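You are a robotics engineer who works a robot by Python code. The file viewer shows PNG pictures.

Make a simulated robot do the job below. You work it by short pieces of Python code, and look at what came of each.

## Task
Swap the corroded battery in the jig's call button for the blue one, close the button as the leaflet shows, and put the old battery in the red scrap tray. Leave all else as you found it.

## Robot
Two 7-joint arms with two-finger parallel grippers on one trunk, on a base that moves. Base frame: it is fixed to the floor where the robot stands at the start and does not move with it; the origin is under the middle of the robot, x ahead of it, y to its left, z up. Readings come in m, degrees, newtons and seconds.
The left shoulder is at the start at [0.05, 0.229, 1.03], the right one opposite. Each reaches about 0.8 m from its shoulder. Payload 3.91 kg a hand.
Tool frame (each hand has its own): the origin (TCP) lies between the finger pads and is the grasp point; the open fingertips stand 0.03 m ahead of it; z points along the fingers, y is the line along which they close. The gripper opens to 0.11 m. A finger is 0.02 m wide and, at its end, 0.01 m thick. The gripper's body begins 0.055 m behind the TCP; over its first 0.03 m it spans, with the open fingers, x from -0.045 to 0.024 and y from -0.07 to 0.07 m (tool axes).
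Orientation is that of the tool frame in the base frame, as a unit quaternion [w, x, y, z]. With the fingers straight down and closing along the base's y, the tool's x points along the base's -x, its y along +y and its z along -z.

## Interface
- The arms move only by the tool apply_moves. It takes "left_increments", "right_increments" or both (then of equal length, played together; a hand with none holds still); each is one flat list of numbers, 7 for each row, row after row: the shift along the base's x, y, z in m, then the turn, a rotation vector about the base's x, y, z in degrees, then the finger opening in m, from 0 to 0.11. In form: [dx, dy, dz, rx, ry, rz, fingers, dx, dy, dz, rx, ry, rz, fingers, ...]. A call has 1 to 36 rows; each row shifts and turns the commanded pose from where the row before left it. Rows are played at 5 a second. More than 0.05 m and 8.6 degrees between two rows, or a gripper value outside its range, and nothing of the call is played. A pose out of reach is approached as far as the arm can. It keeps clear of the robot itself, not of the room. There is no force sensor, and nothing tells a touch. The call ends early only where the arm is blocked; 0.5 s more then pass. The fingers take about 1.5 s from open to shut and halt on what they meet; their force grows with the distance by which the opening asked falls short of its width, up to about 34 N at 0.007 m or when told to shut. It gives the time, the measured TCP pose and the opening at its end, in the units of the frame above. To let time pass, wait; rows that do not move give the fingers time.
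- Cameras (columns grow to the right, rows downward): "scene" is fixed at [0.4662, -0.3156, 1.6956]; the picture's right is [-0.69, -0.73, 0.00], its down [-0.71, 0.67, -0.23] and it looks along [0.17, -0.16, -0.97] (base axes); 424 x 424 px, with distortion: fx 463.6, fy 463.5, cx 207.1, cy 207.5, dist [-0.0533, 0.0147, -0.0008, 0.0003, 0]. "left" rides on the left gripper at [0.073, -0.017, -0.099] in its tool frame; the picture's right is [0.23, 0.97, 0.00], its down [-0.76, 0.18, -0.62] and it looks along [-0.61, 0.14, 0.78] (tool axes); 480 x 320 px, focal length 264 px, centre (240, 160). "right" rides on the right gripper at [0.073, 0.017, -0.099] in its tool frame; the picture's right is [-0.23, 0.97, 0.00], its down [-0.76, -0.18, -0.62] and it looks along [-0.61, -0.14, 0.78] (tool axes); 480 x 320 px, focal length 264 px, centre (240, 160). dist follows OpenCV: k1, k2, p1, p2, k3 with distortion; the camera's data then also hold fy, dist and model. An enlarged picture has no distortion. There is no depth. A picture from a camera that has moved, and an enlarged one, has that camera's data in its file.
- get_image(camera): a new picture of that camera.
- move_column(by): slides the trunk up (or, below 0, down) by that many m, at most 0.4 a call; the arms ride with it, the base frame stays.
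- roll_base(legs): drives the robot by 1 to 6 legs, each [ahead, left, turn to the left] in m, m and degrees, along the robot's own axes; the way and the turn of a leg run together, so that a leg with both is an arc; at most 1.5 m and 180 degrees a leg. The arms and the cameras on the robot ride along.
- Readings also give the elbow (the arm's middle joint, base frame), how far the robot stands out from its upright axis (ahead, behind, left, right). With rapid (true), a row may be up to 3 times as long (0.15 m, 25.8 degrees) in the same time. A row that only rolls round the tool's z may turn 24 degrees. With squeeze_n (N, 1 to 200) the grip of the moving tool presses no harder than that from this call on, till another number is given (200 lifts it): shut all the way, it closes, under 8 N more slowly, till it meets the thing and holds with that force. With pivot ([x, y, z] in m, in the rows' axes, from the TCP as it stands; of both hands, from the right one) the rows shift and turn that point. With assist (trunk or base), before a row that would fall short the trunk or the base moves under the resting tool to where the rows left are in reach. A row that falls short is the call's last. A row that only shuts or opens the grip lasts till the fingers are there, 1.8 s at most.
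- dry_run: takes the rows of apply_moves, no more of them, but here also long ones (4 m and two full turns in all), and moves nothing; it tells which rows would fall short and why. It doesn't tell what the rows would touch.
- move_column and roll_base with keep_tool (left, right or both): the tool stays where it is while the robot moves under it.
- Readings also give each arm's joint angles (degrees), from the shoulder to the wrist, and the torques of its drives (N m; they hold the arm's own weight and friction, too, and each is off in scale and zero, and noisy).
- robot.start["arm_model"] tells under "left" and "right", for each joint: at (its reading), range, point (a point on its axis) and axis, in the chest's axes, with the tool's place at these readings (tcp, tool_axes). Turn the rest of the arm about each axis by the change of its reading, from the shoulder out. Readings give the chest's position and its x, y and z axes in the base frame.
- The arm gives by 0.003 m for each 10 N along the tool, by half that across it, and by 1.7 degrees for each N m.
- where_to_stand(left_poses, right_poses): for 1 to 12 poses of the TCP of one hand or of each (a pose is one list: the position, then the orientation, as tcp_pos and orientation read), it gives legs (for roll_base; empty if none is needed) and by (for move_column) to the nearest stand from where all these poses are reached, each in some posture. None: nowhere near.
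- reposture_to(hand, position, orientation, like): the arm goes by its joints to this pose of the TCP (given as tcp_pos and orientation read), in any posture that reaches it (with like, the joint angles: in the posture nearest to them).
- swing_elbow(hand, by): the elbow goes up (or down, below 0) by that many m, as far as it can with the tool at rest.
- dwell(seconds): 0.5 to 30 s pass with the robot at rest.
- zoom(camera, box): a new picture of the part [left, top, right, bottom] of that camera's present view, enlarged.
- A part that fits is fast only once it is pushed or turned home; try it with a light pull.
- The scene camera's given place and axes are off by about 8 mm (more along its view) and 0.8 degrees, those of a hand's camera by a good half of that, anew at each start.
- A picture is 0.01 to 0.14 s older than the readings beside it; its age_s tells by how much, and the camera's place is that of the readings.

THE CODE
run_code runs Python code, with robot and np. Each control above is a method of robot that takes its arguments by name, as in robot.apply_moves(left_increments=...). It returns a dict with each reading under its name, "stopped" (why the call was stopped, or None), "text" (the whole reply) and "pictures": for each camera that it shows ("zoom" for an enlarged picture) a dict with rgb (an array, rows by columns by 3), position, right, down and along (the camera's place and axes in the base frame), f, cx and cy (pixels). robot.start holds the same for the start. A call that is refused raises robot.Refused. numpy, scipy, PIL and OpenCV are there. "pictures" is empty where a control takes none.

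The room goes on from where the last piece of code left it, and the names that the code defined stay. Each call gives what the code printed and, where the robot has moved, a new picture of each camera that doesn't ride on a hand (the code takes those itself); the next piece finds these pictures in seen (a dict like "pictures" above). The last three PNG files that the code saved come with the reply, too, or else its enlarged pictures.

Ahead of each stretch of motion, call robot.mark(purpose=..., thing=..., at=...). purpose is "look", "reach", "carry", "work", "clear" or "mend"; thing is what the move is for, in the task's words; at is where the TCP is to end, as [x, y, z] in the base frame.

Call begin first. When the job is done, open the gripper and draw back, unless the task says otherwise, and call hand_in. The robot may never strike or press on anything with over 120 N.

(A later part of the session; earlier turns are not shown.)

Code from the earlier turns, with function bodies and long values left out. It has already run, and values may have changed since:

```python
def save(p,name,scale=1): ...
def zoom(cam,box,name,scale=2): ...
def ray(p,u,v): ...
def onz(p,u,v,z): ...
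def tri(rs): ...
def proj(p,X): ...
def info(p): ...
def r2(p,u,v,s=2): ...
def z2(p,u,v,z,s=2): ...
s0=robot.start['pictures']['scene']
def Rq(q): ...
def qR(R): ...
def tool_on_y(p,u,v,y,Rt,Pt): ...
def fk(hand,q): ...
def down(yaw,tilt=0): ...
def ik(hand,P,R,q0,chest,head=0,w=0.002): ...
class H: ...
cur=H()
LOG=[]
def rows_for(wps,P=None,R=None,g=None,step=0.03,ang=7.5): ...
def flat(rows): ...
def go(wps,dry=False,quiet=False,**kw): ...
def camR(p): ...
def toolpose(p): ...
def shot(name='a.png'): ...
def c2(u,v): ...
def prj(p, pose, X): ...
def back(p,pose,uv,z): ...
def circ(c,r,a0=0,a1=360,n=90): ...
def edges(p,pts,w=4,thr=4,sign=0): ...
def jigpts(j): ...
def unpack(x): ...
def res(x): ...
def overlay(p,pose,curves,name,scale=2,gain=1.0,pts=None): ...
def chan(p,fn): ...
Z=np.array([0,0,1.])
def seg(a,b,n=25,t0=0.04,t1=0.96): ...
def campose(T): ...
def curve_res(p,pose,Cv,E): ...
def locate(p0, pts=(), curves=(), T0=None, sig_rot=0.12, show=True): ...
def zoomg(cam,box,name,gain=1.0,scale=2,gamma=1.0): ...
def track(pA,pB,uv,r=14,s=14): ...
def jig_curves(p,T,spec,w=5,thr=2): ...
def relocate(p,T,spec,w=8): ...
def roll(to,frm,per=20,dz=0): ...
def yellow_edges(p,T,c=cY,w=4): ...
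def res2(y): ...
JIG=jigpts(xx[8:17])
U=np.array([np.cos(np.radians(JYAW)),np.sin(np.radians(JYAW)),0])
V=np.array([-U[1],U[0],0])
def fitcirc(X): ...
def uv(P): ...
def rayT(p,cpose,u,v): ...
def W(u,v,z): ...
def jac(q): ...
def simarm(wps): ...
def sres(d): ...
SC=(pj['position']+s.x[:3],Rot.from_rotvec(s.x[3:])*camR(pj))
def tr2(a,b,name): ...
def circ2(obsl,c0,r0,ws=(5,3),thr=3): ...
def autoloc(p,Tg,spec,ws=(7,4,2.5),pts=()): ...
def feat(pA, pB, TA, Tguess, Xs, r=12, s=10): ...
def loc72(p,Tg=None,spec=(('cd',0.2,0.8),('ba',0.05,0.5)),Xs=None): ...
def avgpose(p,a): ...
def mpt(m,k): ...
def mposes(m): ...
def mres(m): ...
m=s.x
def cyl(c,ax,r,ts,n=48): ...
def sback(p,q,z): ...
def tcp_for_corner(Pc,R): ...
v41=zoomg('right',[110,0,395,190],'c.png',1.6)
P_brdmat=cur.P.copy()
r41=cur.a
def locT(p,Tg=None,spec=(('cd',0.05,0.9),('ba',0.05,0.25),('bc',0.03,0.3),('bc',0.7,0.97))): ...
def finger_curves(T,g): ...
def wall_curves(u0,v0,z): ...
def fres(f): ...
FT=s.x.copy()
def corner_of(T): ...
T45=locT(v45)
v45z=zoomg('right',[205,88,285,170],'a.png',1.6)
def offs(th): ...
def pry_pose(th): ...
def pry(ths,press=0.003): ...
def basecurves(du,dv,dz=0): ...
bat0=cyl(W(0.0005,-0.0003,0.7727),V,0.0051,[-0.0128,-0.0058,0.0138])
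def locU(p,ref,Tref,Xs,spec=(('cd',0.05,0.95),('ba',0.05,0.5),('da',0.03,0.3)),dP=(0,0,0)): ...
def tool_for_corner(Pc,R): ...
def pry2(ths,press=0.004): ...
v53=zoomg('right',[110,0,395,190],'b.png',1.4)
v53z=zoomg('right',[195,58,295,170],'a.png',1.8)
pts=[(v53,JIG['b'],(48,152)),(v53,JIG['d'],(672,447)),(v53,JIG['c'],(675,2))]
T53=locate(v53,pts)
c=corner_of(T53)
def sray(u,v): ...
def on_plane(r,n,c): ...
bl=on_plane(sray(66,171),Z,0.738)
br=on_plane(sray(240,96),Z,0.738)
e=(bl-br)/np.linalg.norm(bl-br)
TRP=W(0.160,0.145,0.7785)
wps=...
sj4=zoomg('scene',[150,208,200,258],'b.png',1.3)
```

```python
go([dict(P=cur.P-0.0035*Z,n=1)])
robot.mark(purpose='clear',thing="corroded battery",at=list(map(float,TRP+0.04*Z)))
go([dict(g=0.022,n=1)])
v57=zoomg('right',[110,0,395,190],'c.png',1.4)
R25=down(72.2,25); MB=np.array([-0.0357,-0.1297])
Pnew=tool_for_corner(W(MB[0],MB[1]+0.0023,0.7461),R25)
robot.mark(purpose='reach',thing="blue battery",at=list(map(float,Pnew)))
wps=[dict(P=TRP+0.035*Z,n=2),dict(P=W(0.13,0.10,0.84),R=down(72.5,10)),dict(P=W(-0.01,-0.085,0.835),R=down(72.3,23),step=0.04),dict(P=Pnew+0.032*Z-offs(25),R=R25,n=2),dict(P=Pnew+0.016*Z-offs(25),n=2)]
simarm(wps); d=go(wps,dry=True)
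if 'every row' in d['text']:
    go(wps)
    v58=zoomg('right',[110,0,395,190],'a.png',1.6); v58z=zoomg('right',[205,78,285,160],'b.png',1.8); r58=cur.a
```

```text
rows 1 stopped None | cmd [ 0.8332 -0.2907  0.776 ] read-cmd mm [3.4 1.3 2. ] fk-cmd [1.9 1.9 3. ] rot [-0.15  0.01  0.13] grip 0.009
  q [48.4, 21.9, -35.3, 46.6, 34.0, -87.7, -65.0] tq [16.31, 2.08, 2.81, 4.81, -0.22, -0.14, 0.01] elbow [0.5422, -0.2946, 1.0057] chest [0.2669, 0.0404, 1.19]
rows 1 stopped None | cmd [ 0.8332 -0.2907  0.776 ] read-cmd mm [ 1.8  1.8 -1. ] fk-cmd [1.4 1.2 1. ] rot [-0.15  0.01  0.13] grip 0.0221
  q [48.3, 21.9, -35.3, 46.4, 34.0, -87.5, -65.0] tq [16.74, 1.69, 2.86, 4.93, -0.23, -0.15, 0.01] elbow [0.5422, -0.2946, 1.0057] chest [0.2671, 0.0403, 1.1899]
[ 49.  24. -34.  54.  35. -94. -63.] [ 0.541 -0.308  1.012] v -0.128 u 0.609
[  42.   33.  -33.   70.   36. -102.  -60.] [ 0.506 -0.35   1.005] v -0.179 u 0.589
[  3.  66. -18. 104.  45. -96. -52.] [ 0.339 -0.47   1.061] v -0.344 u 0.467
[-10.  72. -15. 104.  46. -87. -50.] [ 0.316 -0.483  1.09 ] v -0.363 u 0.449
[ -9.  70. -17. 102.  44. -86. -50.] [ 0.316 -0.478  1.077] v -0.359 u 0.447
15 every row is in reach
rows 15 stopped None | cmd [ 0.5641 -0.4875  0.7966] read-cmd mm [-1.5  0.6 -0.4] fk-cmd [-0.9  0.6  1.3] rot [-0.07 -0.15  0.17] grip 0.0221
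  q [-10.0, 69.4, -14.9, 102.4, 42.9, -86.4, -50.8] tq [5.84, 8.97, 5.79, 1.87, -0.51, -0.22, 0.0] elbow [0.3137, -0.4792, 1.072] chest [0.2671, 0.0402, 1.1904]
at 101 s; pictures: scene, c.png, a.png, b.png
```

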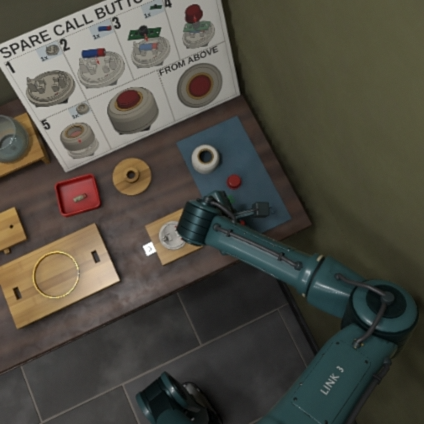

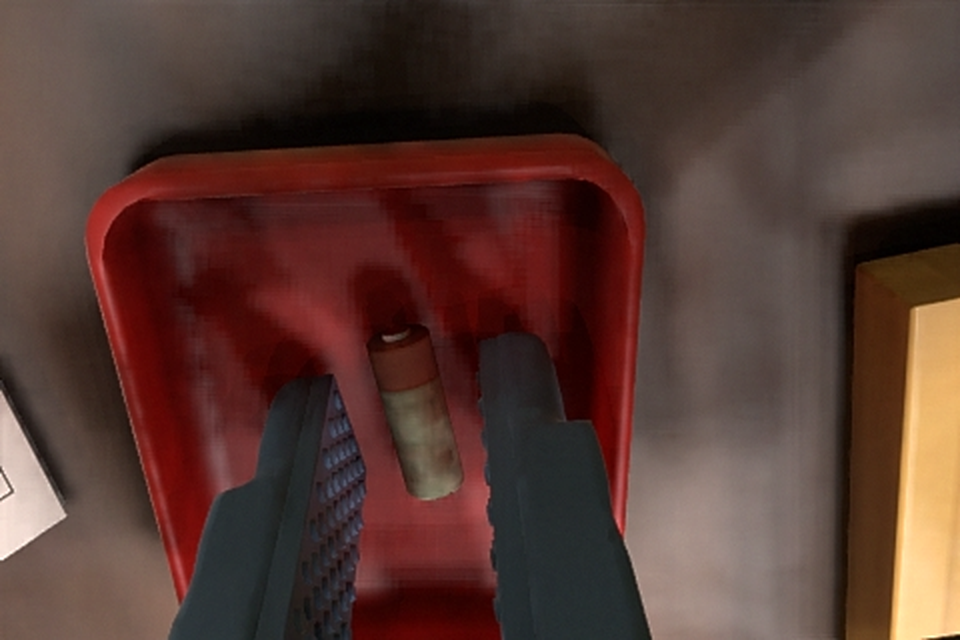

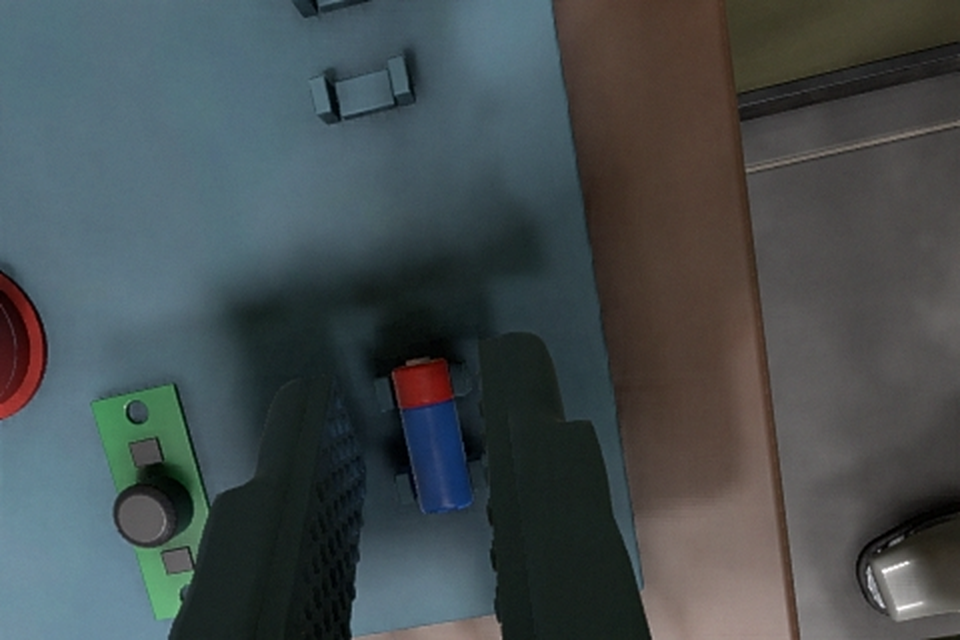

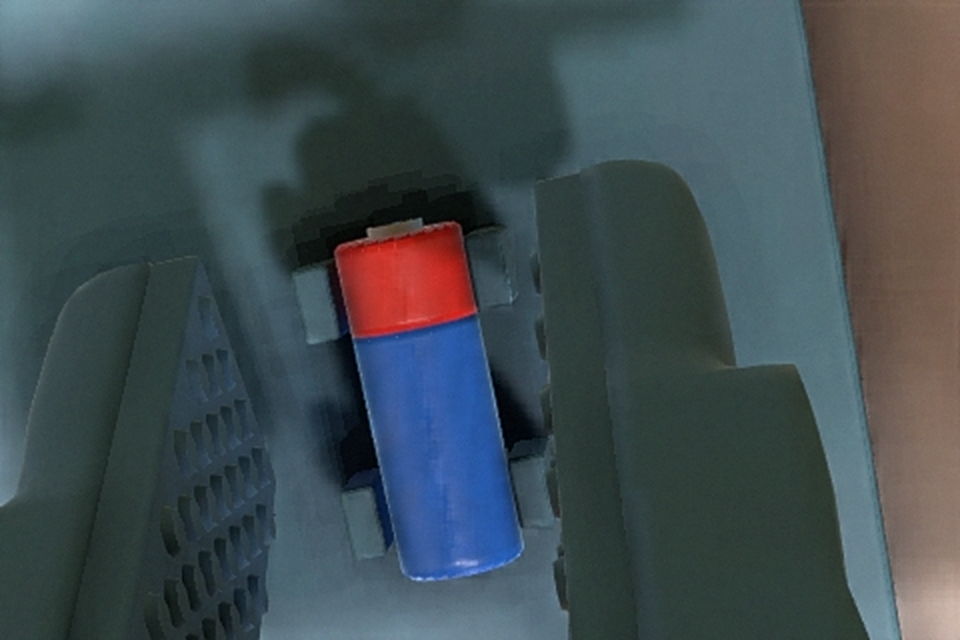

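```python
v41b=v41
# mat-side features: the board's corners and the mat's corner, from the earlier side view
T41=locate(v41,[(v41,mpt(m,(1,0,-1,1,1)),(730,262)),(v41,mpt(m,(1,0,-1,0,1)),(731,296)),(v41,mpt(m,(1,0,1,0,1)),(732,374)),(v41,mpt(m,(1,0,1,1,1)),(733,404)),(v41,mpt(m,(-1,0,-1,1,1)),(857,235)),(v41,mpt(m,(-1,0,1,0,1)),(848,352))],T0=avgpose(v41,r41),show=False); print(T41[0],avgpose(v41,r41)[0],P_brdmat)
BM=[back(v41,campose(T41),c2(*q),m[8]+0.0017)[0] for q in [(316,281),(433,256),(396,524),(490,507)]]; print([uv(b) for b in BM])
pts=[(v58z,mpt(m,(1,0,-1,1,1)),(292,271)),(v58z,mpt(m,(1,0,-1,0,1)),(308,344)),(v58z,mpt(m,(1,0,1,0,1)),(343,490)),(v58z,mpt(m,(1,0,1,1,1)),(358,558)),(v58z,mpt(m,(-1,0,-1,1,1)),(499,229)),(v58z,mpt(m,(-1,0,-1,0,1)),(511,304)),(v58,W(m[27],m[28],m[8]),(646,591))]
T58=locate(v58,pts); c=corner_of(T58); print('corner',uv(c),c[2], 'avg',avgpose(v58,r58)[0])
T58b=locate(v58,pts+[(v58,BM[0],(91,402)),(v58,BM[1],(174,384))]); c=corner_of(T58b); print('corner',uv(c),c[2])
bl0=cyl(W(MB[0],MB[1],0.7486),V,0.0051,[-0.0128,-0.0058,0.0138])
overlay(v58z,campose(T58),[np.vstack(bl0),wall_curves(m[0],m[1],m[7])],'a.png',gain=1.8);
```

```text
[ 0.6196 -0.5051  0.7737] [ 0.6185 -0.5035  0.7727] [ 0.6196 -0.5048  0.7738]
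[array([  32.4 , -148.33]), array([  14.43, -148.27]), array([  31.84, -101.07]), array([  14.41, -101.13])]
tool [ 0.5642 -0.4858  0.7959] true-cmd mm [ 0.06  1.67 -0.7 ] rot-cmd [-0.16 -0.17  0.09] uv mm [ -36.56 -122.93] res [ 0.7  1.  -0.1 -2.5 -1.7  2.1 -2.2  0.2  0.7  0.6  2.1 -3.5 -0.9 -2.7] rms 1.52
corner [ -36.11 -126.74] 0.7621338875330993 avg [ 0.5631 -0.487   0.7967]
tool [ 0.564  -0.4859  0.7966] true-cmd mm [-0.09  1.66  0.04] rot-cmd [-0.19 -0.22  0.14] uv mm [ -36.71 -122.98] res [ 1.3  1.3  0.4 -2.5 -1.4  1.6 -2.1 -0.6  0.5  1.1  1.8 -3.2 -1.7 -3.1
 -0.9  0.4 -0.6  0.8] rms 1.43
corner [ -36.22 -126.8 ] 0.7628755561735109
at 101 s; pictures: a.png
```

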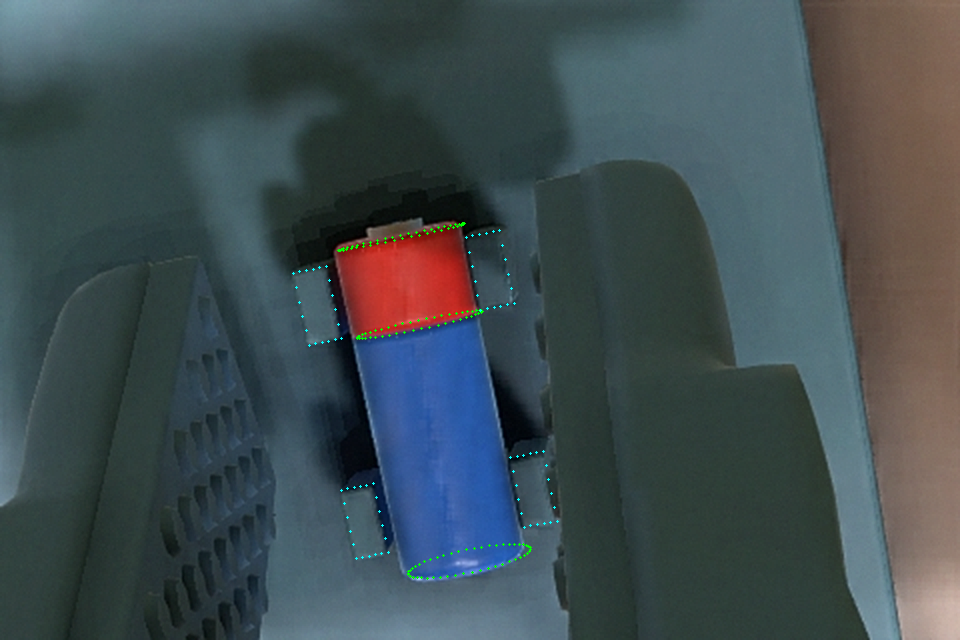

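```python
go([dict(P=cur.P+0.0008*U-0.0005*V-0.0163*Z,n=3)])
v59=zoomg('right',[110,0,395,190],'a.png',1.6); v59z=zoomg('right',[205,78,285,160],'b.png',1.8); r59=cur.a
Tg=(T58b[0]+0.0008*U-0.0005*V-0.0163*Z,toolpose(v59)[1])
E1=[back(v58,campose(T58b),c2(*q),m[7])[0] for q in [(309,80),(403,55),(318,116),(408,92)]]
pts=feat(v58z,v59z,T58b,Tg,[mpt(m,k) for k in [(1,0,-1,1,1),(1,0,-1,0,1),(1,0,1,0,1),(1,0,1,1,1),(-1,0,-1,1,1)]]+[W(MB[0]+0.0045,MB[1]-0.0058,0.751),W(MB[0]-0.004,MB[1]-0.0058,0.752),W(MB[0],MB[1]-0.0135,0.750)],r=16,s=30)+feat(v58,v59,T58b,Tg,E1+BM[:2],s=18)
print(len(pts)); T59=locate(v59,pts,T0=Tg); c=corner_of(T59); print('corner',uv(c),c[2], 'avg',avgpose(v59,r59)[0])
overlay(v59z,campose(T59),[np.vstack(bl0),wall_curves(m[0],m[1],m[7])],'b.png',gain=1.8);
```

```text
rows 3 stopped None | cmd [ 0.5648 -0.4882  0.7803] read-cmd mm [-0.8  0.7  0.3] fk-cmd [-1.5  1.1  2.1] rot [-0.14 -0.06  0.15] grip 0.0221
  q [-8.7, 67.2, -16.7, 100.1, 41.0, -85.4, -51.5] tq [6.61, 9.2, 5.91, 2.01, -0.52, -0.23, 0.0] elbow [0.3146, -0.4711, 1.0644] chest [0.2671, 0.0402, 1.1904]
8
tool [ 0.5645 -0.4865  0.7816] true-cmd mm [-0.28  1.79  1.31] rot-cmd [ 0.03 -0.08  0.16] uv mm [ -36.13 -123.42] res [-10.5   5.9  14.3   0.8  -0.2  -1.8  -0.4  -0.    0.5  -0.4  -0.4   0.2
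   1.6  -1.3  -0.   -1.4] rms 4.05
corner [ -35.76 -127.14] 0.7478335927238083 avg [ 0.5645 -0.487   0.7809]
at 102 s; pictures: scene, a.png, b.png
```

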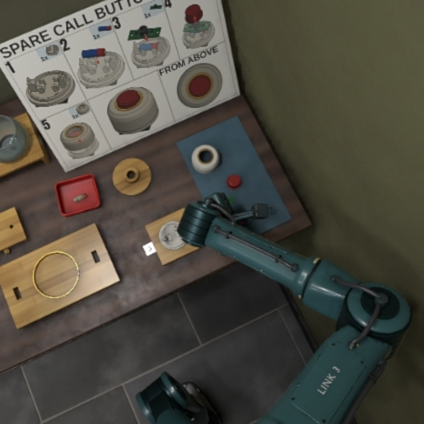

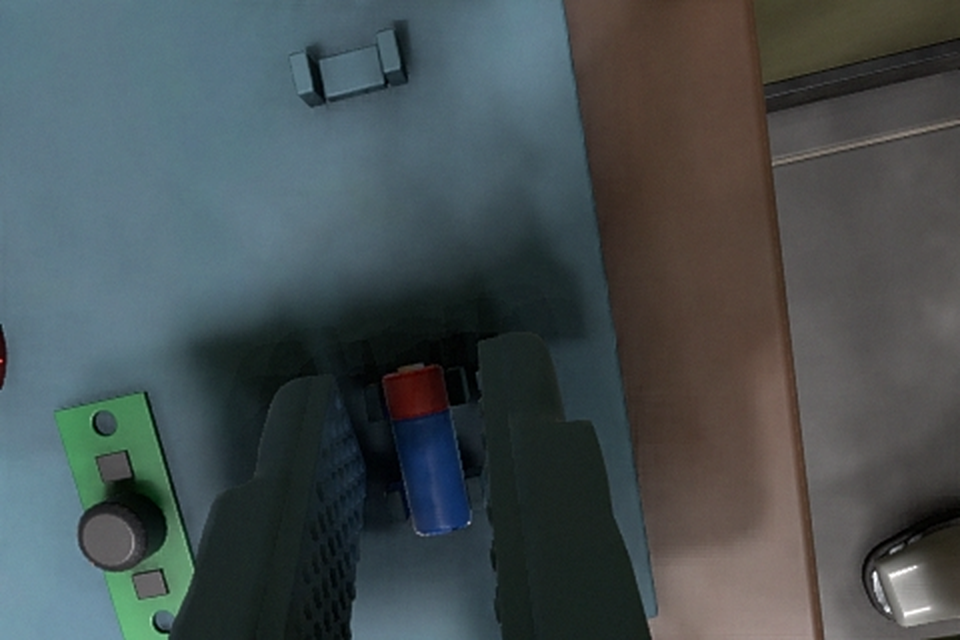

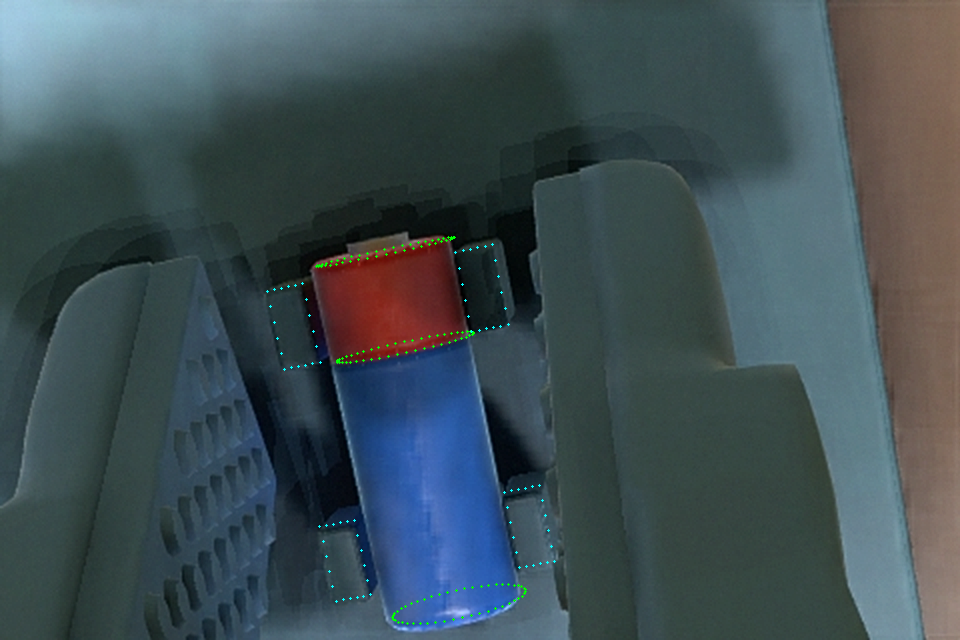

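```python
MCn=back(v58,campose(T58b),c2(646,591),m[8])[0]; BMn=[back(v58,campose(T58b),c2(*q),m[8]+0.0017)[0] for q in [(91,402),(174,384)]]
pts=[(v59,BMn[0],(54,411)),(v59,BMn[1],(145,391)),(v59,MCn,(658,616)),(v59,E1[0],(289,55)),(v59,E1[1],(393,29)),(v59z,mpt(m,(1,0,-1,1,1)),(266,292)),(v59z,mpt(m,(1,0,1,1,1)),(336,604)),(v59z,mpt(m,(-1,0,-1,1,1)),(496,240))]
T59=locate(v59,pts,T0=Tg); c=corner_of(T59); print('corner',uv(c),c[2])
```

```text
tool [ 0.5645 -0.4865  0.7812] true-cmd mm [-0.24  1.7   0.96] rot-cmd [ 0.05 -0.12  0.14] uv mm [ -36.06 -123.49] res [ 0.   0.2 -0.5  0.6  1.5  0.7  0.3  0.7  0.4 -1.   0.8 -0.8 -0.2 -1.4
 -2.1  4. ] rms 1.16
corner [ -35.67 -127.19] 0.7474814658280952
at 102 s; pictures: none, as the robot has not moved
```

```python
go([dict(P=cur.P+0.0003*U-0.0012*Z,g=0.019),dict(g=0.0)],squeeze_n=18)
v60z=zoomg('right',[205,78,285,160],'a.png',2.0)
if cur.a['right_grip_width']<0.011:
    robot.mark(purpose='carry',thing="blue battery",at=list(map(float,W(0,0.006,0.804))))
    go([dict(P=cur.P+0.008*Z,n=3)])
    v61=zoomg('right',[110,0,395,190],'c.png',1.6); v61z=zoomg('right',[205,78,285,160],'b.png',2.0)
```

```text
rows 2 stopped None | cmd [ 0.565  -0.4883  0.7791] read-cmd mm [ 0.1 -0.2  1.2] fk-cmd [-0.7  0.8  2.4] rot [-0.14 -0.06  0.15] grip 0.0169
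  q [-8.4, 67.0, -16.9, 99.8, 40.8, -85.3, -51.8] tq [6.22, 9.82, 6.05, 2.4, -0.44, -0.24, -0.03] elbow [0.3178, -0.4734, 1.0609] chest [0.2671, 0.0403, 1.1904]
at 103 s; pictures: scene, a.png
```

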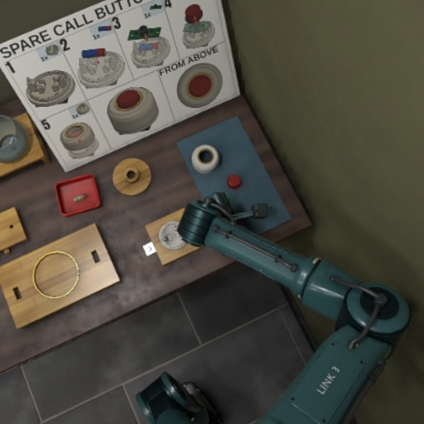

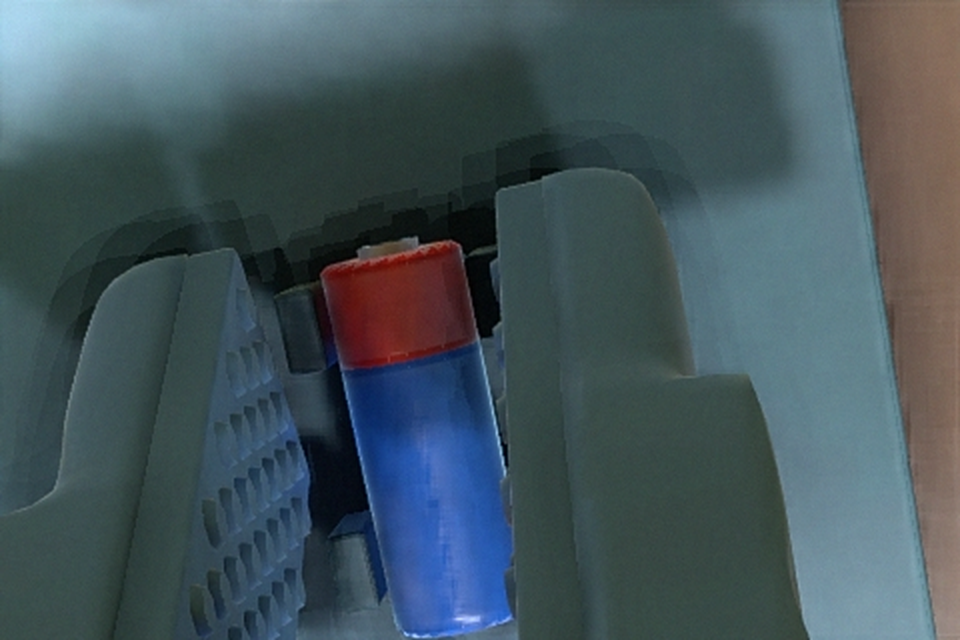

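```python
v60=zoomg('right',[110,0,395,190],'c.png',1.6); v60z=zoomg('right',[205,78,285,160],'a.png',2.6)
pts=feat(v59,v60,T59,(T59[0]+0.0003*U-0.0012*Z,toolpose(v60)[1]),BMn+[MCn]+E1[:2],s=12); print(len(pts))
T60=locate(v60,pts,T0=T59); c=corner_of(T60); print('corner',uv(c),c[2])
def finger_curves(T,g):
    out=[]
    for sy in (-1,1):
        c=[FT[:3]+[sx*FT[3],sy*(g/2+FT[4]),z] for sx,z in [(1,-0.015),(1,0),(-1,0),(-1,-0.015)]]
        out.append(T[0]+T[1].apply(np.vstack([seg(c[i],c[i+1],25,0,1) for i in range(3)])))
    return out
overlay(v60z,campose(T60),finger_curves(T60,0.0169)+[wall_curves(m[0],m[1],m[7])],'b.png',gain=2.6);
```

```text
4
tool [ 0.565  -0.4871  0.7804] true-cmd mm [0.01 1.27 1.28] rot-cmd [-0.05 -0.13  0.17] uv mm [ -35.39 -123.82] res [-0.2 -0.1 -0.2 -0.2  0.4  0.1  0.   0.1] rms 0.18
corner [ -34.98 -127.58] 0.7466049268924205
at 103 s; pictures: c.png, a.png, b.png
```

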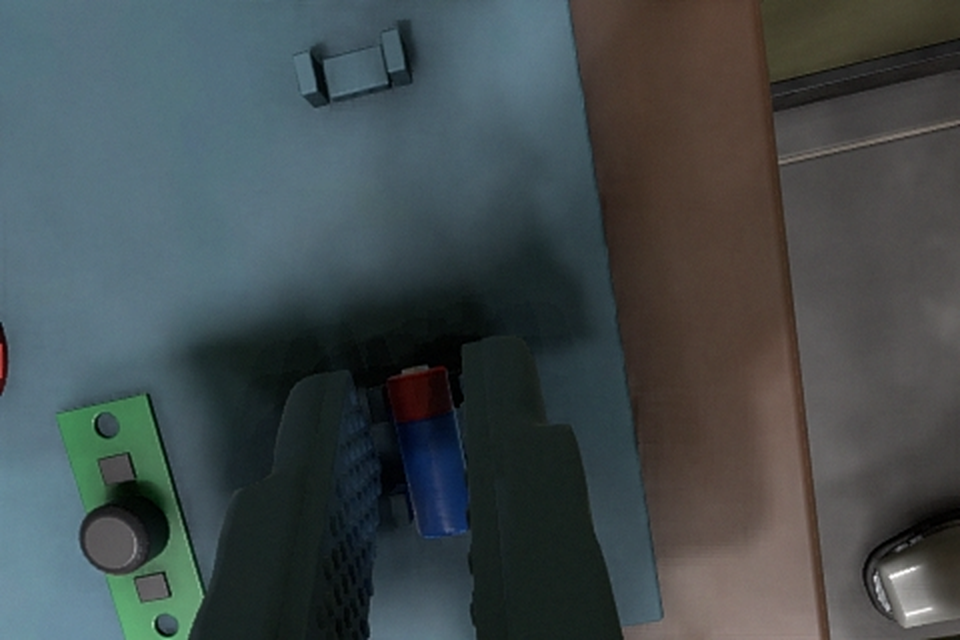

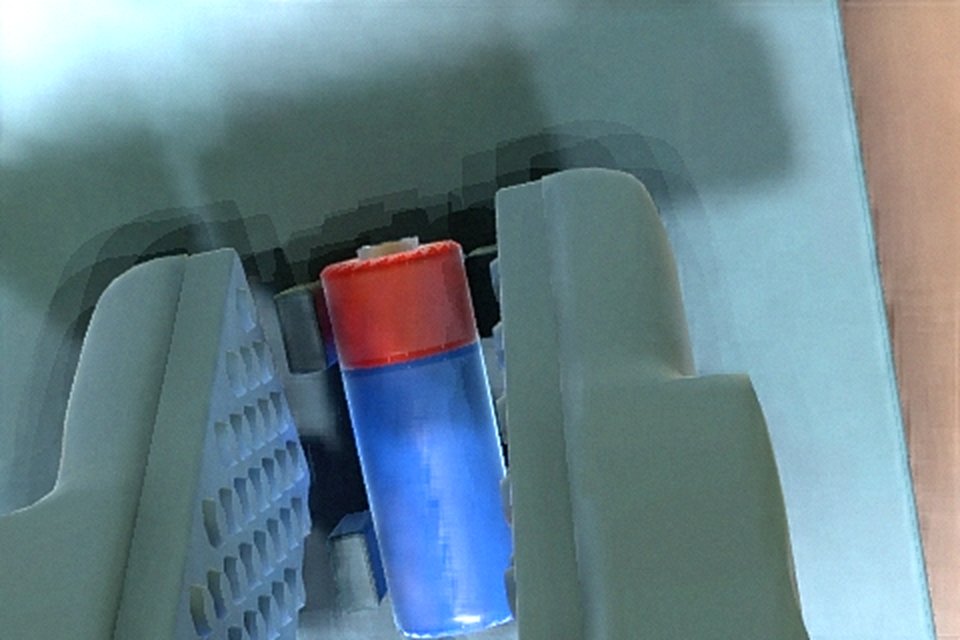

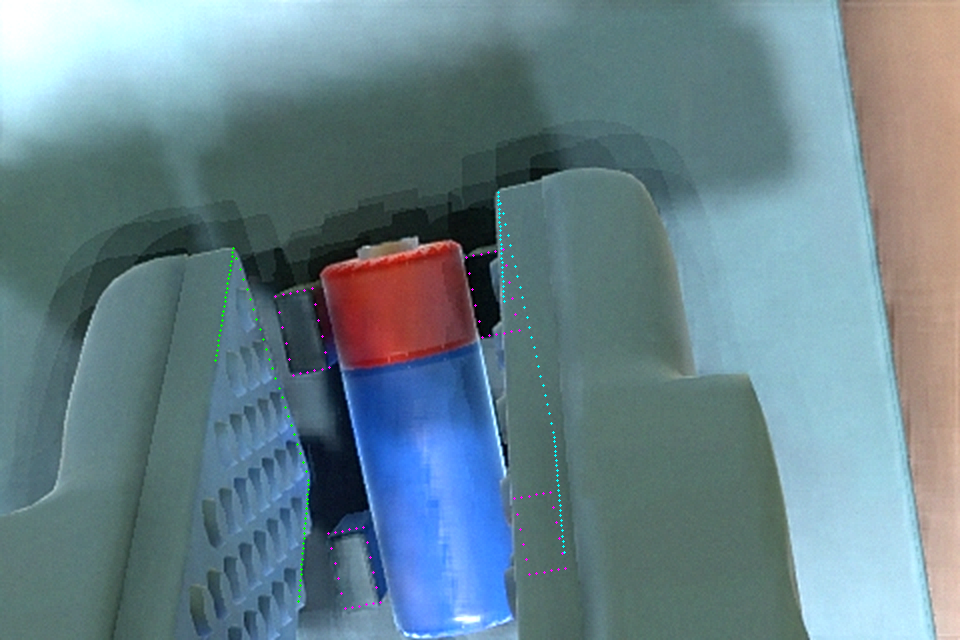

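```python
c=corner_of(T60); R30=down(72.2,30)
Pn=c+0.0007*Z+0.0006*V-0.0003*U+(R30*cur.R.inv()).apply(T60[0]-c)-(T60[0]-cur.P)-(offs(30)-offs(25))
robot.mark(purpose='mend',thing="blue battery",at=list(map(float,Pn)))
go([dict(g=0.021,n=1),dict(P=Pn,R=R30,n=1),dict(n=1),dict(g=0.0)],squeeze_n=18)
v60=zoomg('right',[110,0,395,190],'c.png',1.6); v60z=zoomg('right',[205,78,285,160],'a.png',2.0)
Tg=(Pn+(T60[0]-LOG[-2][0]),toolpose(v60)[1])
pts=feat(v59,v60,T59,Tg,BMn+[MCn]+E1[:2],s=20); print(len(pts))
T60=locate(v60,pts,T0=Tg); c=corner_of(T60); print('corner',uv(c),c[2])
```

```text
rows 4 stopped None | cmd [ 0.5656 -0.4849  0.7794] read-cmd mm [ 1.4  1.7 -0.1] fk-cmd [-0.4  2.   1.2] rot [-0.36  0.01  0.05] grip 0.0091
  q [-4.5, 64.4, -21.0, 100.0, 34.7, -90.6, -49.9] tq [6.6, 8.96, 5.65, 2.38, -0.48, -0.3, -0.02] elbow [0.3221, -0.4653, 1.0477] chest [0.2671, 0.0403, 1.1904]
4
tool [ 0.5664 -0.4822  0.7811] true-cmd mm [0.77 2.61 1.69] rot-cmd [-0.37  0.02  0.16] uv mm [ -35.61 -118.84] res [-1.5  0.3  1.6 -0.3  1.1  2.3 -1.1 -1.8] rms 1.08
corner [ -35.22 -125.73] 0.7478327922786774
at 105 s; pictures: scene, c.png, a.png
```

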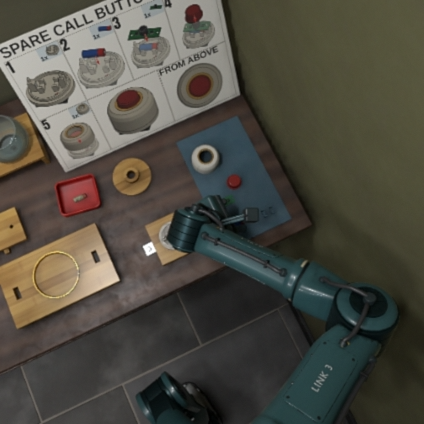

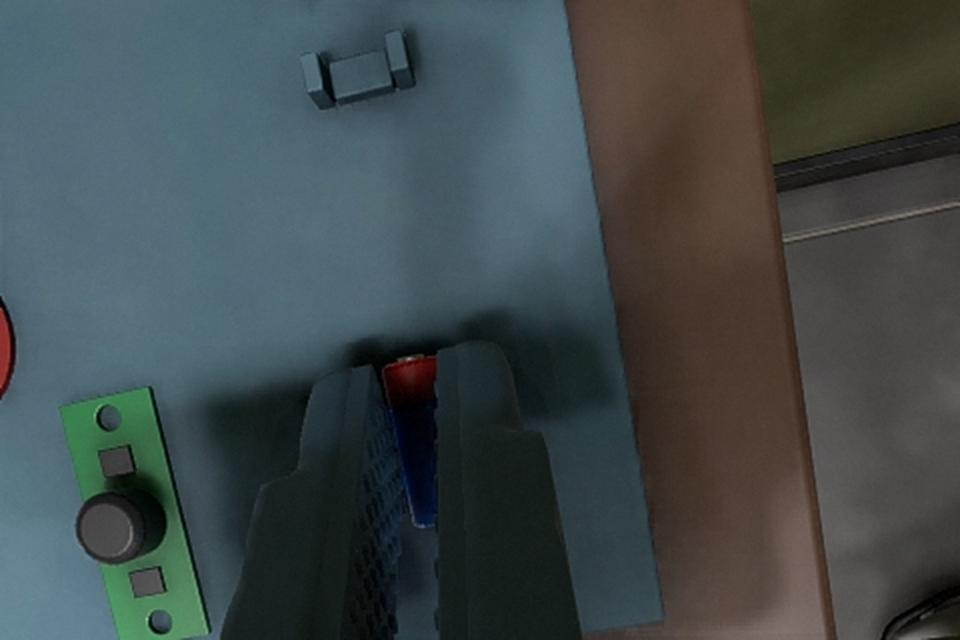

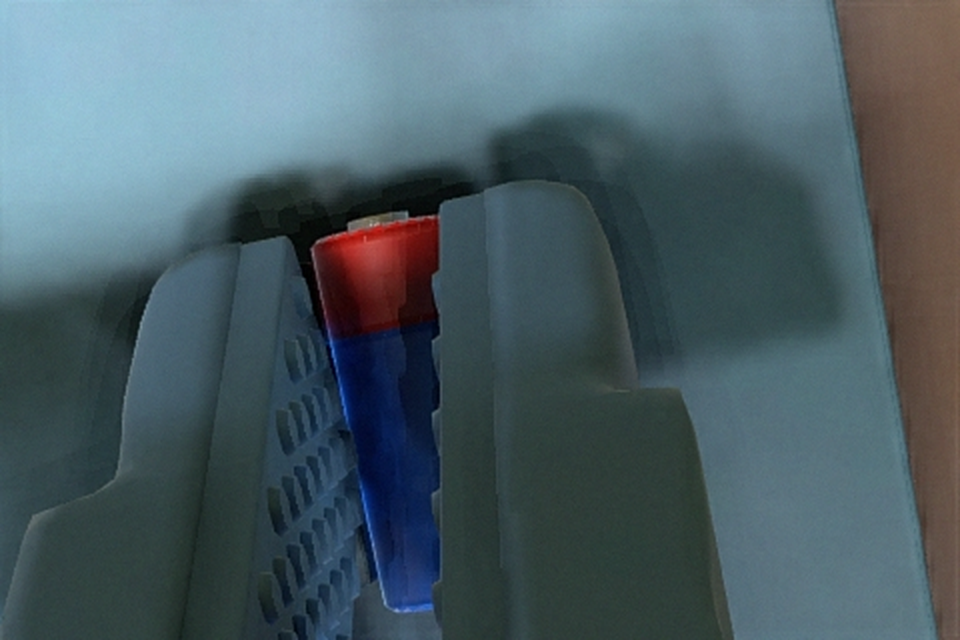

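```python
robot.mark(purpose='carry',thing="blue battery",at=list(map(float,W(0,0.01,0.804))))
go([dict(P=cur.P+0.004*Z,n=2),dict(P=cur.P+0.014*Z,n=2)])
v61=zoomg('right',[110,0,395,190],'c.png',1.6); v61z=zoomg('right',[205,78,285,160],'b.png',2.0)
```

```text
rows 4 stopped None | cmd [ 0.5656 -0.4849  0.7934] read-cmd mm [ 2.   0.9 -0.2] fk-cmd [0.4 2.1 1.2] rot [-0.35  0.05  0.2 ] grip 0.009
  q [-4.8, 66.0, -19.9, 101.9, 36.2, -92.0, -49.6] tq [7.41, 9.36, 5.78, 1.95, -0.47, -0.37, -0.03] elbow [0.323, -0.4674, 1.0513] chest [0.2671, 0.0404, 1.1904]
at 106 s; pictures: scene, c.png, b.png
```

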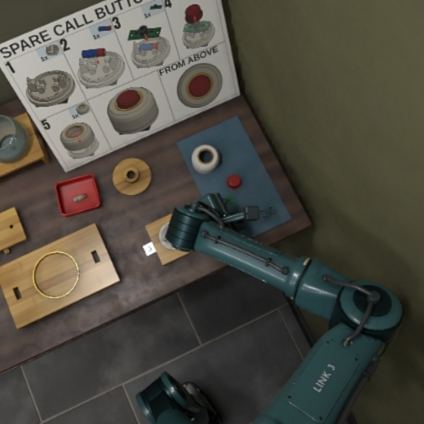

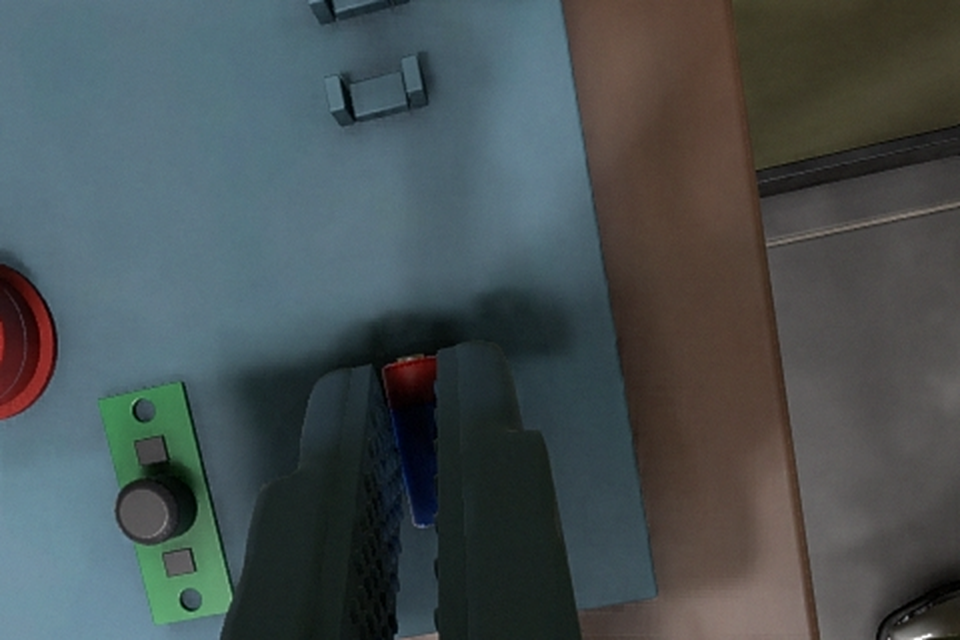

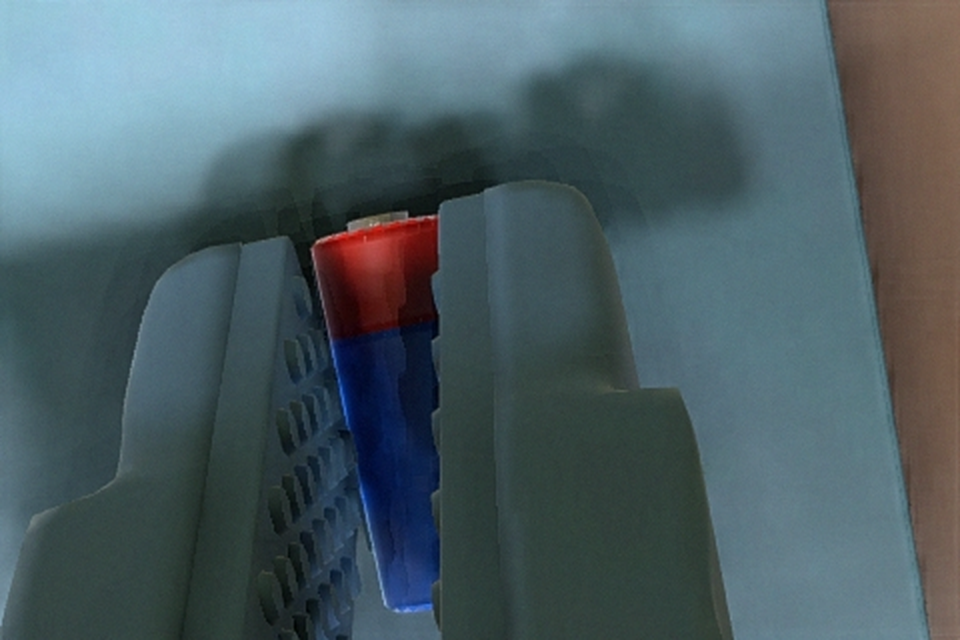

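```python
pR,pL=sback(sj4,(538,355),0.7872),sback(sj4,(233,499),0.7872); print(uv(pR),uv(pL),uv((pR+pL)/2),np.degrees(np.arctan2(*(pL-pR)[1::-1])))
RB=down(72.6,30); OFFb=np.array([0.0006,0.001,-0.0003])
Pins=tool_for_corner(W(0.0004,0.0035,0.7705),RB)-OFFb
wps=[dict(P=cur.P+0.03*Z+0.008*V,n=2),dict(P=W(-0.028,-0.085,0.84),n=1),dict(P=Pins+0.036*Z-0.012*V-0.003*U,R=RB,n=3),dict(P=Pins+0.028*Z,n=1),dict(P=Pins+0.017*Z,n=2)]
d=go(wps,dry=True)
if 'every row' in d['text']:
    go(wps)
    v62=zoomg('right',[110,0,395,190],'c.png',1.4); v62z=zoomg('right',[205,78,285,170],'b.png',1.8)
    T62=locT(v62)
```

```text
[  0.53 -20.24] [ 0.24 19.09] [ 0.38 -0.57] 72.648611820943
9 every row is in reach
rows 9 stopped None | cmd [ 0.6391 -0.3713  0.8211] read-cmd mm [-0.7  0.5  0.9] fk-cmd [-1.4  2.6  1.3] rot [-0.24  0.11  0.37] grip 0.009
  q [18.5, 48.4, -32.5, 102.1, 28.4, -112.8, -47.5] tq [10.41, 5.46, 5.06, 3.25, -0.52, -0.27, -0.01] elbow [0.3997, -0.4158, 0.9895] chest [0.2671, 0.0403, 1.1904]
5 pts
tool [ 0.6383 -0.3684  0.8207] true-cmd mm [-0.8   2.9  -0.43] rot-cmd [-0.31  0.1   0.38] uv mm [-1.88 11.56] res [-0.3 -0.   0.2 -0.4  0.3 -0.1 -0.4 -0.2 -0.4 -0.3] rms 0.18
corner [-1.46  4.69] 0.7874
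at 108 s; pictures: scene, c.png, b.png
```

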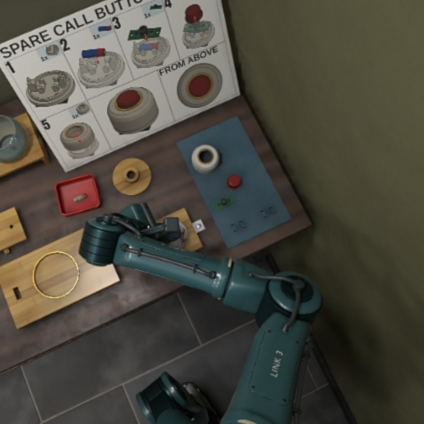

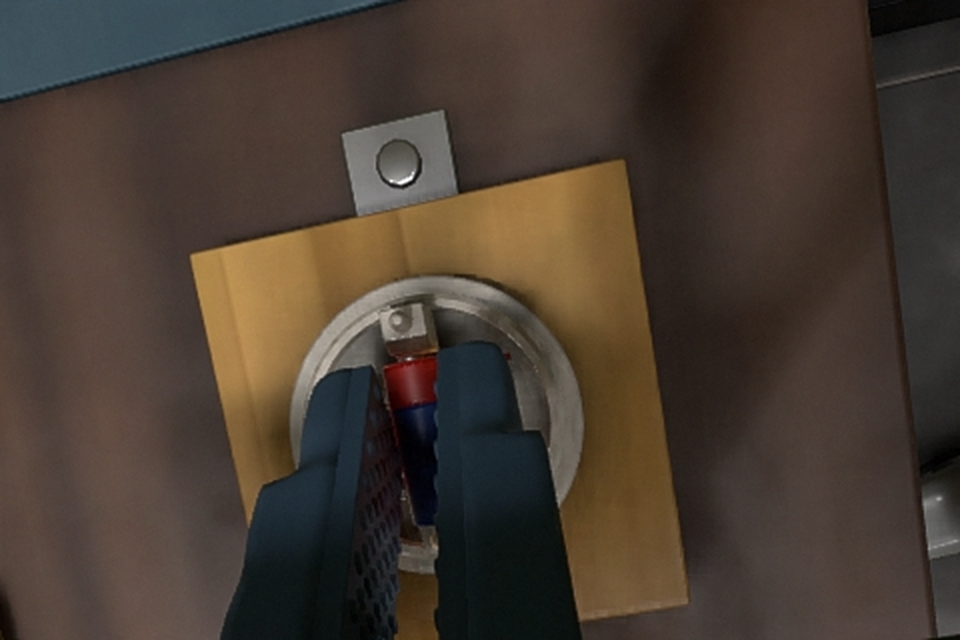

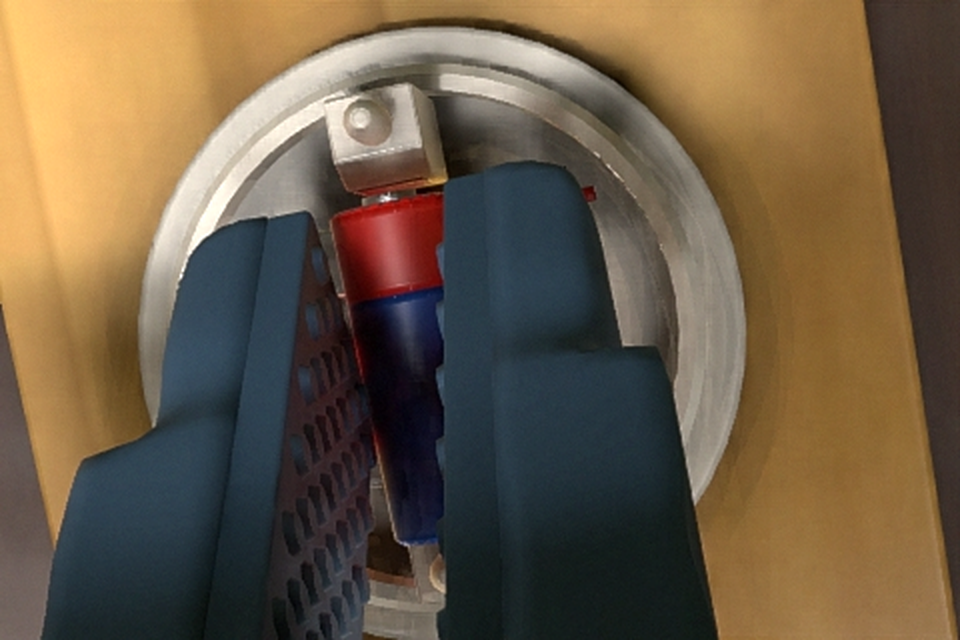

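```python
p45=back(v45z,campose(T45),c2(343,68),0.7872)[0]; p62=back(v62z,campose(T62),c2(362,118),0.7872)[0]; print('pin then',uv(p45),'now',uv(p62))
c45=corner_of(T45); c62=corner_of(T62)
# red shoulder (left corner) and colour boundary (left edge), relative to the finger corner
for h in (0.001,0.0026,0.004):
    o=[back(v45z,campose(T45),c2(*q),c45[2]+0.0026)[0]-c45 for q in [(320,186),(337,281)]]
    n=[back(v62z,campose(T62),c2(*q),c62[2]+h)[0]-c62 for q in [(331,217),(352,303)]]
    of=back(v45z,campose(T45),c2(415,548),c45[2]+0.0026+0.005)[0]-c45; nf=back(v62z,campose(T62),c2(418,545),c62[2]+h+0.005)[0]-c62
    print(h,[np.round([x@U*1e3,x@V*1e3],2) for x in o+[of]],[np.round([x@U*1e3,x@V*1e3],2) for x in n+[nf]])
print('corner then',uv(c45),c45[2],'now',uv(c62),c62[2])
```

```text
pin then [  0.29 -19.47] now [  0.17 -19.56]
0.001 [array([  4.96, -15.22]), array([ 5.06, -8.29]), array([ 2.4 , 11.39])] [array([  5.5 , -16.83]), array([ 5.12, -9.65]), array([ 2.7 , 10.54])]
0.0026 [array([  4.96, -15.22]), array([ 5.06, -8.29]), array([ 2.4 , 11.39])] [array([  5.24, -16.72]), array([ 4.86, -9.62]), array([ 2.46, 10.35])]
0.004 [array([  4.96, -15.22]), array([ 5.06, -8.29]), array([ 2.4 , 11.39])] [array([  5.01, -16.63]), array([ 4.64, -9.59]), array([ 2.25, 10.18])]
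corner then [0.59 2.07] 0.7701384901716107 now [-1.46  4.69] 0.7874064790036741
at 108 s; pictures: none, as the robot has not moved
```

```python
go([dict(P=cur.P+0.0017*U-0.0013*V-0.003*Z,R=down(72.35,30),n=1),dict(P=cur.P+0.0017*U-0.0013*V-0.0065*Z,n=1)])
v63=robot.zoom(camera='right',box=[110,0,395,190])['pictures']['zoom']; v63z=zoomg('right',[205,78,285,170],'b.png',1.8)
T63=locT(v63)
```

```text
rows 2 stopped None | cmd [ 0.6403 -0.373   0.8146] read-cmd mm [-1.   1.6 -0.9] fk-cmd [0.  1.  1.2] rot [-0.26  0.12  0.03] grip 0.009
  q [18.7, 48.0, -32.8, 100.3, 28.0, -111.7, -47.6] tq [9.65, 5.71, 5.15, 3.73, -0.53, -0.29, -0.03] elbow [0.3986, -0.4125, 0.9898] chest [0.2671, 0.0403, 1.1904]
4 pts
tool [ 0.6409 -0.3709  0.8136] true-cmd mm [ 0.62  2.17 -0.97] rot-cmd [-0.36  0.11  0.13] uv mm [ 1.39 10.  ] res [-0.2 -0.1 -0.1 -0.2 -0.3 -0.1 -0.3 -0.2] rms 0.15
corner [1.75 3.09] 0.7804
at 109 s; pictures: scene, b.png
```

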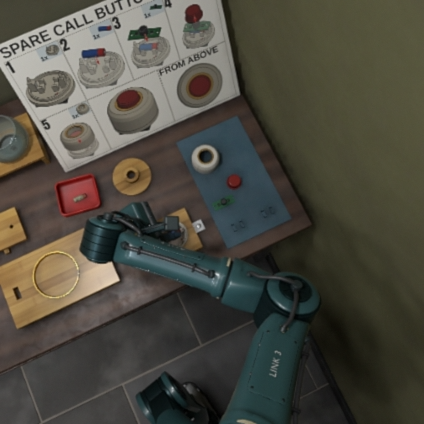

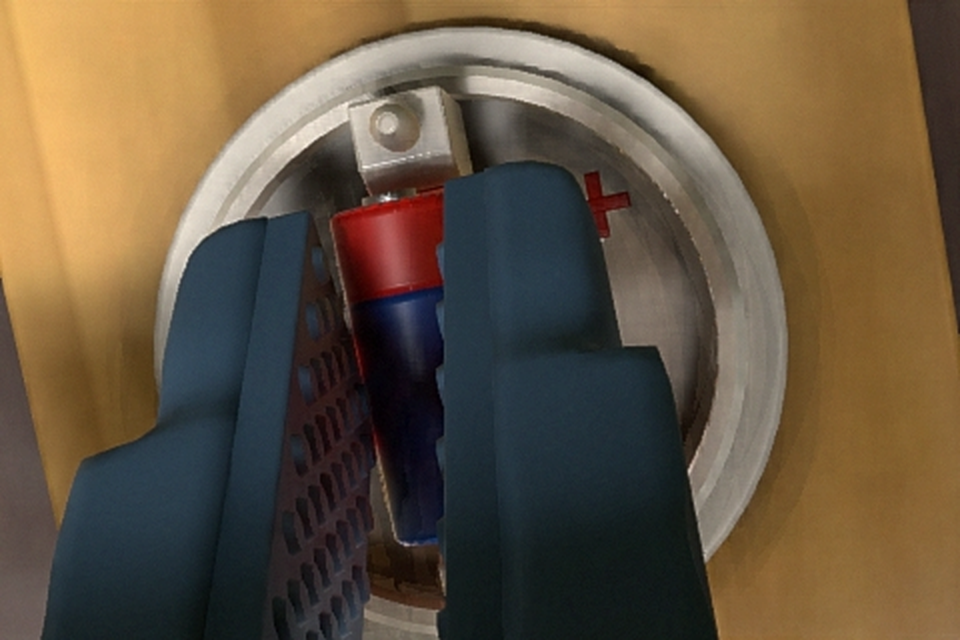

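```python
robot.mark(purpose='work',thing="blue battery",at=list(map(float,cur.P-0.0012*U-0.011*Z)))
go([dict(P=cur.P-0.0012*U+0.0002*V-0.0015*Z,n=1),dict(P=cur.P-0.0012*U+0.0002*V-0.007*Z,n=3)])
v64=robot.zoom(camera='right',box=[110,0,395,190])['pictures']['zoom']; v64z=zoomg('right',[205,78,285,170],'b.png',1.8)
T64=locT(v64)
```

```text
rows 4 stopped None | cmd [ 0.6392 -0.3725  0.8076] read-cmd mm [-0.2  1.3 -0.1] fk-cmd [-0.4  1.   1.1] rot [-0.44 -0.01  0.07] grip 0.009
  q [18.2, 47.7, -33.2, 99.7, 27.5, -110.8, -47.3] tq [10.06, 5.3, 4.52, 3.31, -0.4, -0.29, -0.01] elbow [0.3961, -0.4138, 0.9869] chest [0.2671, 0.0404, 1.1904]
4 pts
tool [ 0.6395 -0.3702  0.807 ] true-cmd mm [ 0.22  2.25 -0.58] rot-cmd [-0.3   0.04  0.12] uv mm [-0.21 10.15] res [-0.1  0.   0.2 -0.1 -0.4 -0.3 -0.4 -0.2] rms 0.16
corner [0.17 3.3 ] 0.7738
at 110 s; pictures: scene, b.png
```

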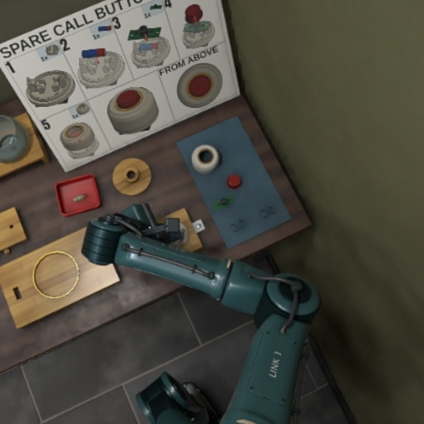

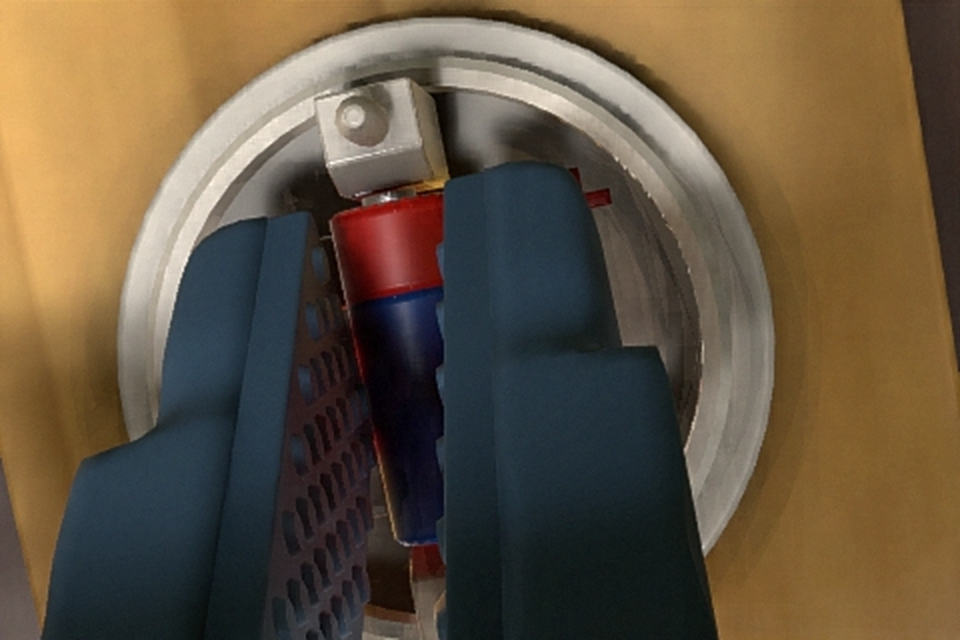

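```python
go([dict(P=cur.P-0.0075*Z+0.0001*U-0.0002*V,n=4)])
v65=robot.zoom(camera='right',box=[110,0,395,190])['pictures']['zoom']; v65z=zoomg('right',[205,78,285,170],'b.png',1.8)
T65=locT(v65)
```

```text
rows 4 stopped None | cmd [ 0.6393 -0.3727  0.8001] read-cmd mm [-0.2  1.1  2.5] fk-cmd [0.4 1.7 4.4] rot [-0.62 -0.   -0.01] grip 0.009
  q [18.2, 47.3, -33.6, 99.0, 26.9, -110.2, -47.2] tq [7.21, 4.3, 3.18, 3.18, 0.15, -0.12, 0.03] elbow [0.3983, -0.4105, 0.9849] chest [0.2669, 0.0406, 1.1904]
4 pts
tool [ 0.6398 -0.3702  0.8026] true-cmd mm [0.54 2.54 2.52] rot-cmd [-0.64  0.02  0.07] uv mm [ 0.1  10.33] res [-0.1 -0.1  0.2 -0.2 -0.4  0.1 -0.3 -0.1] rms 0.21
corner [0.55 3.29] 0.7694
at 111 s; pictures: scene, b.png
```

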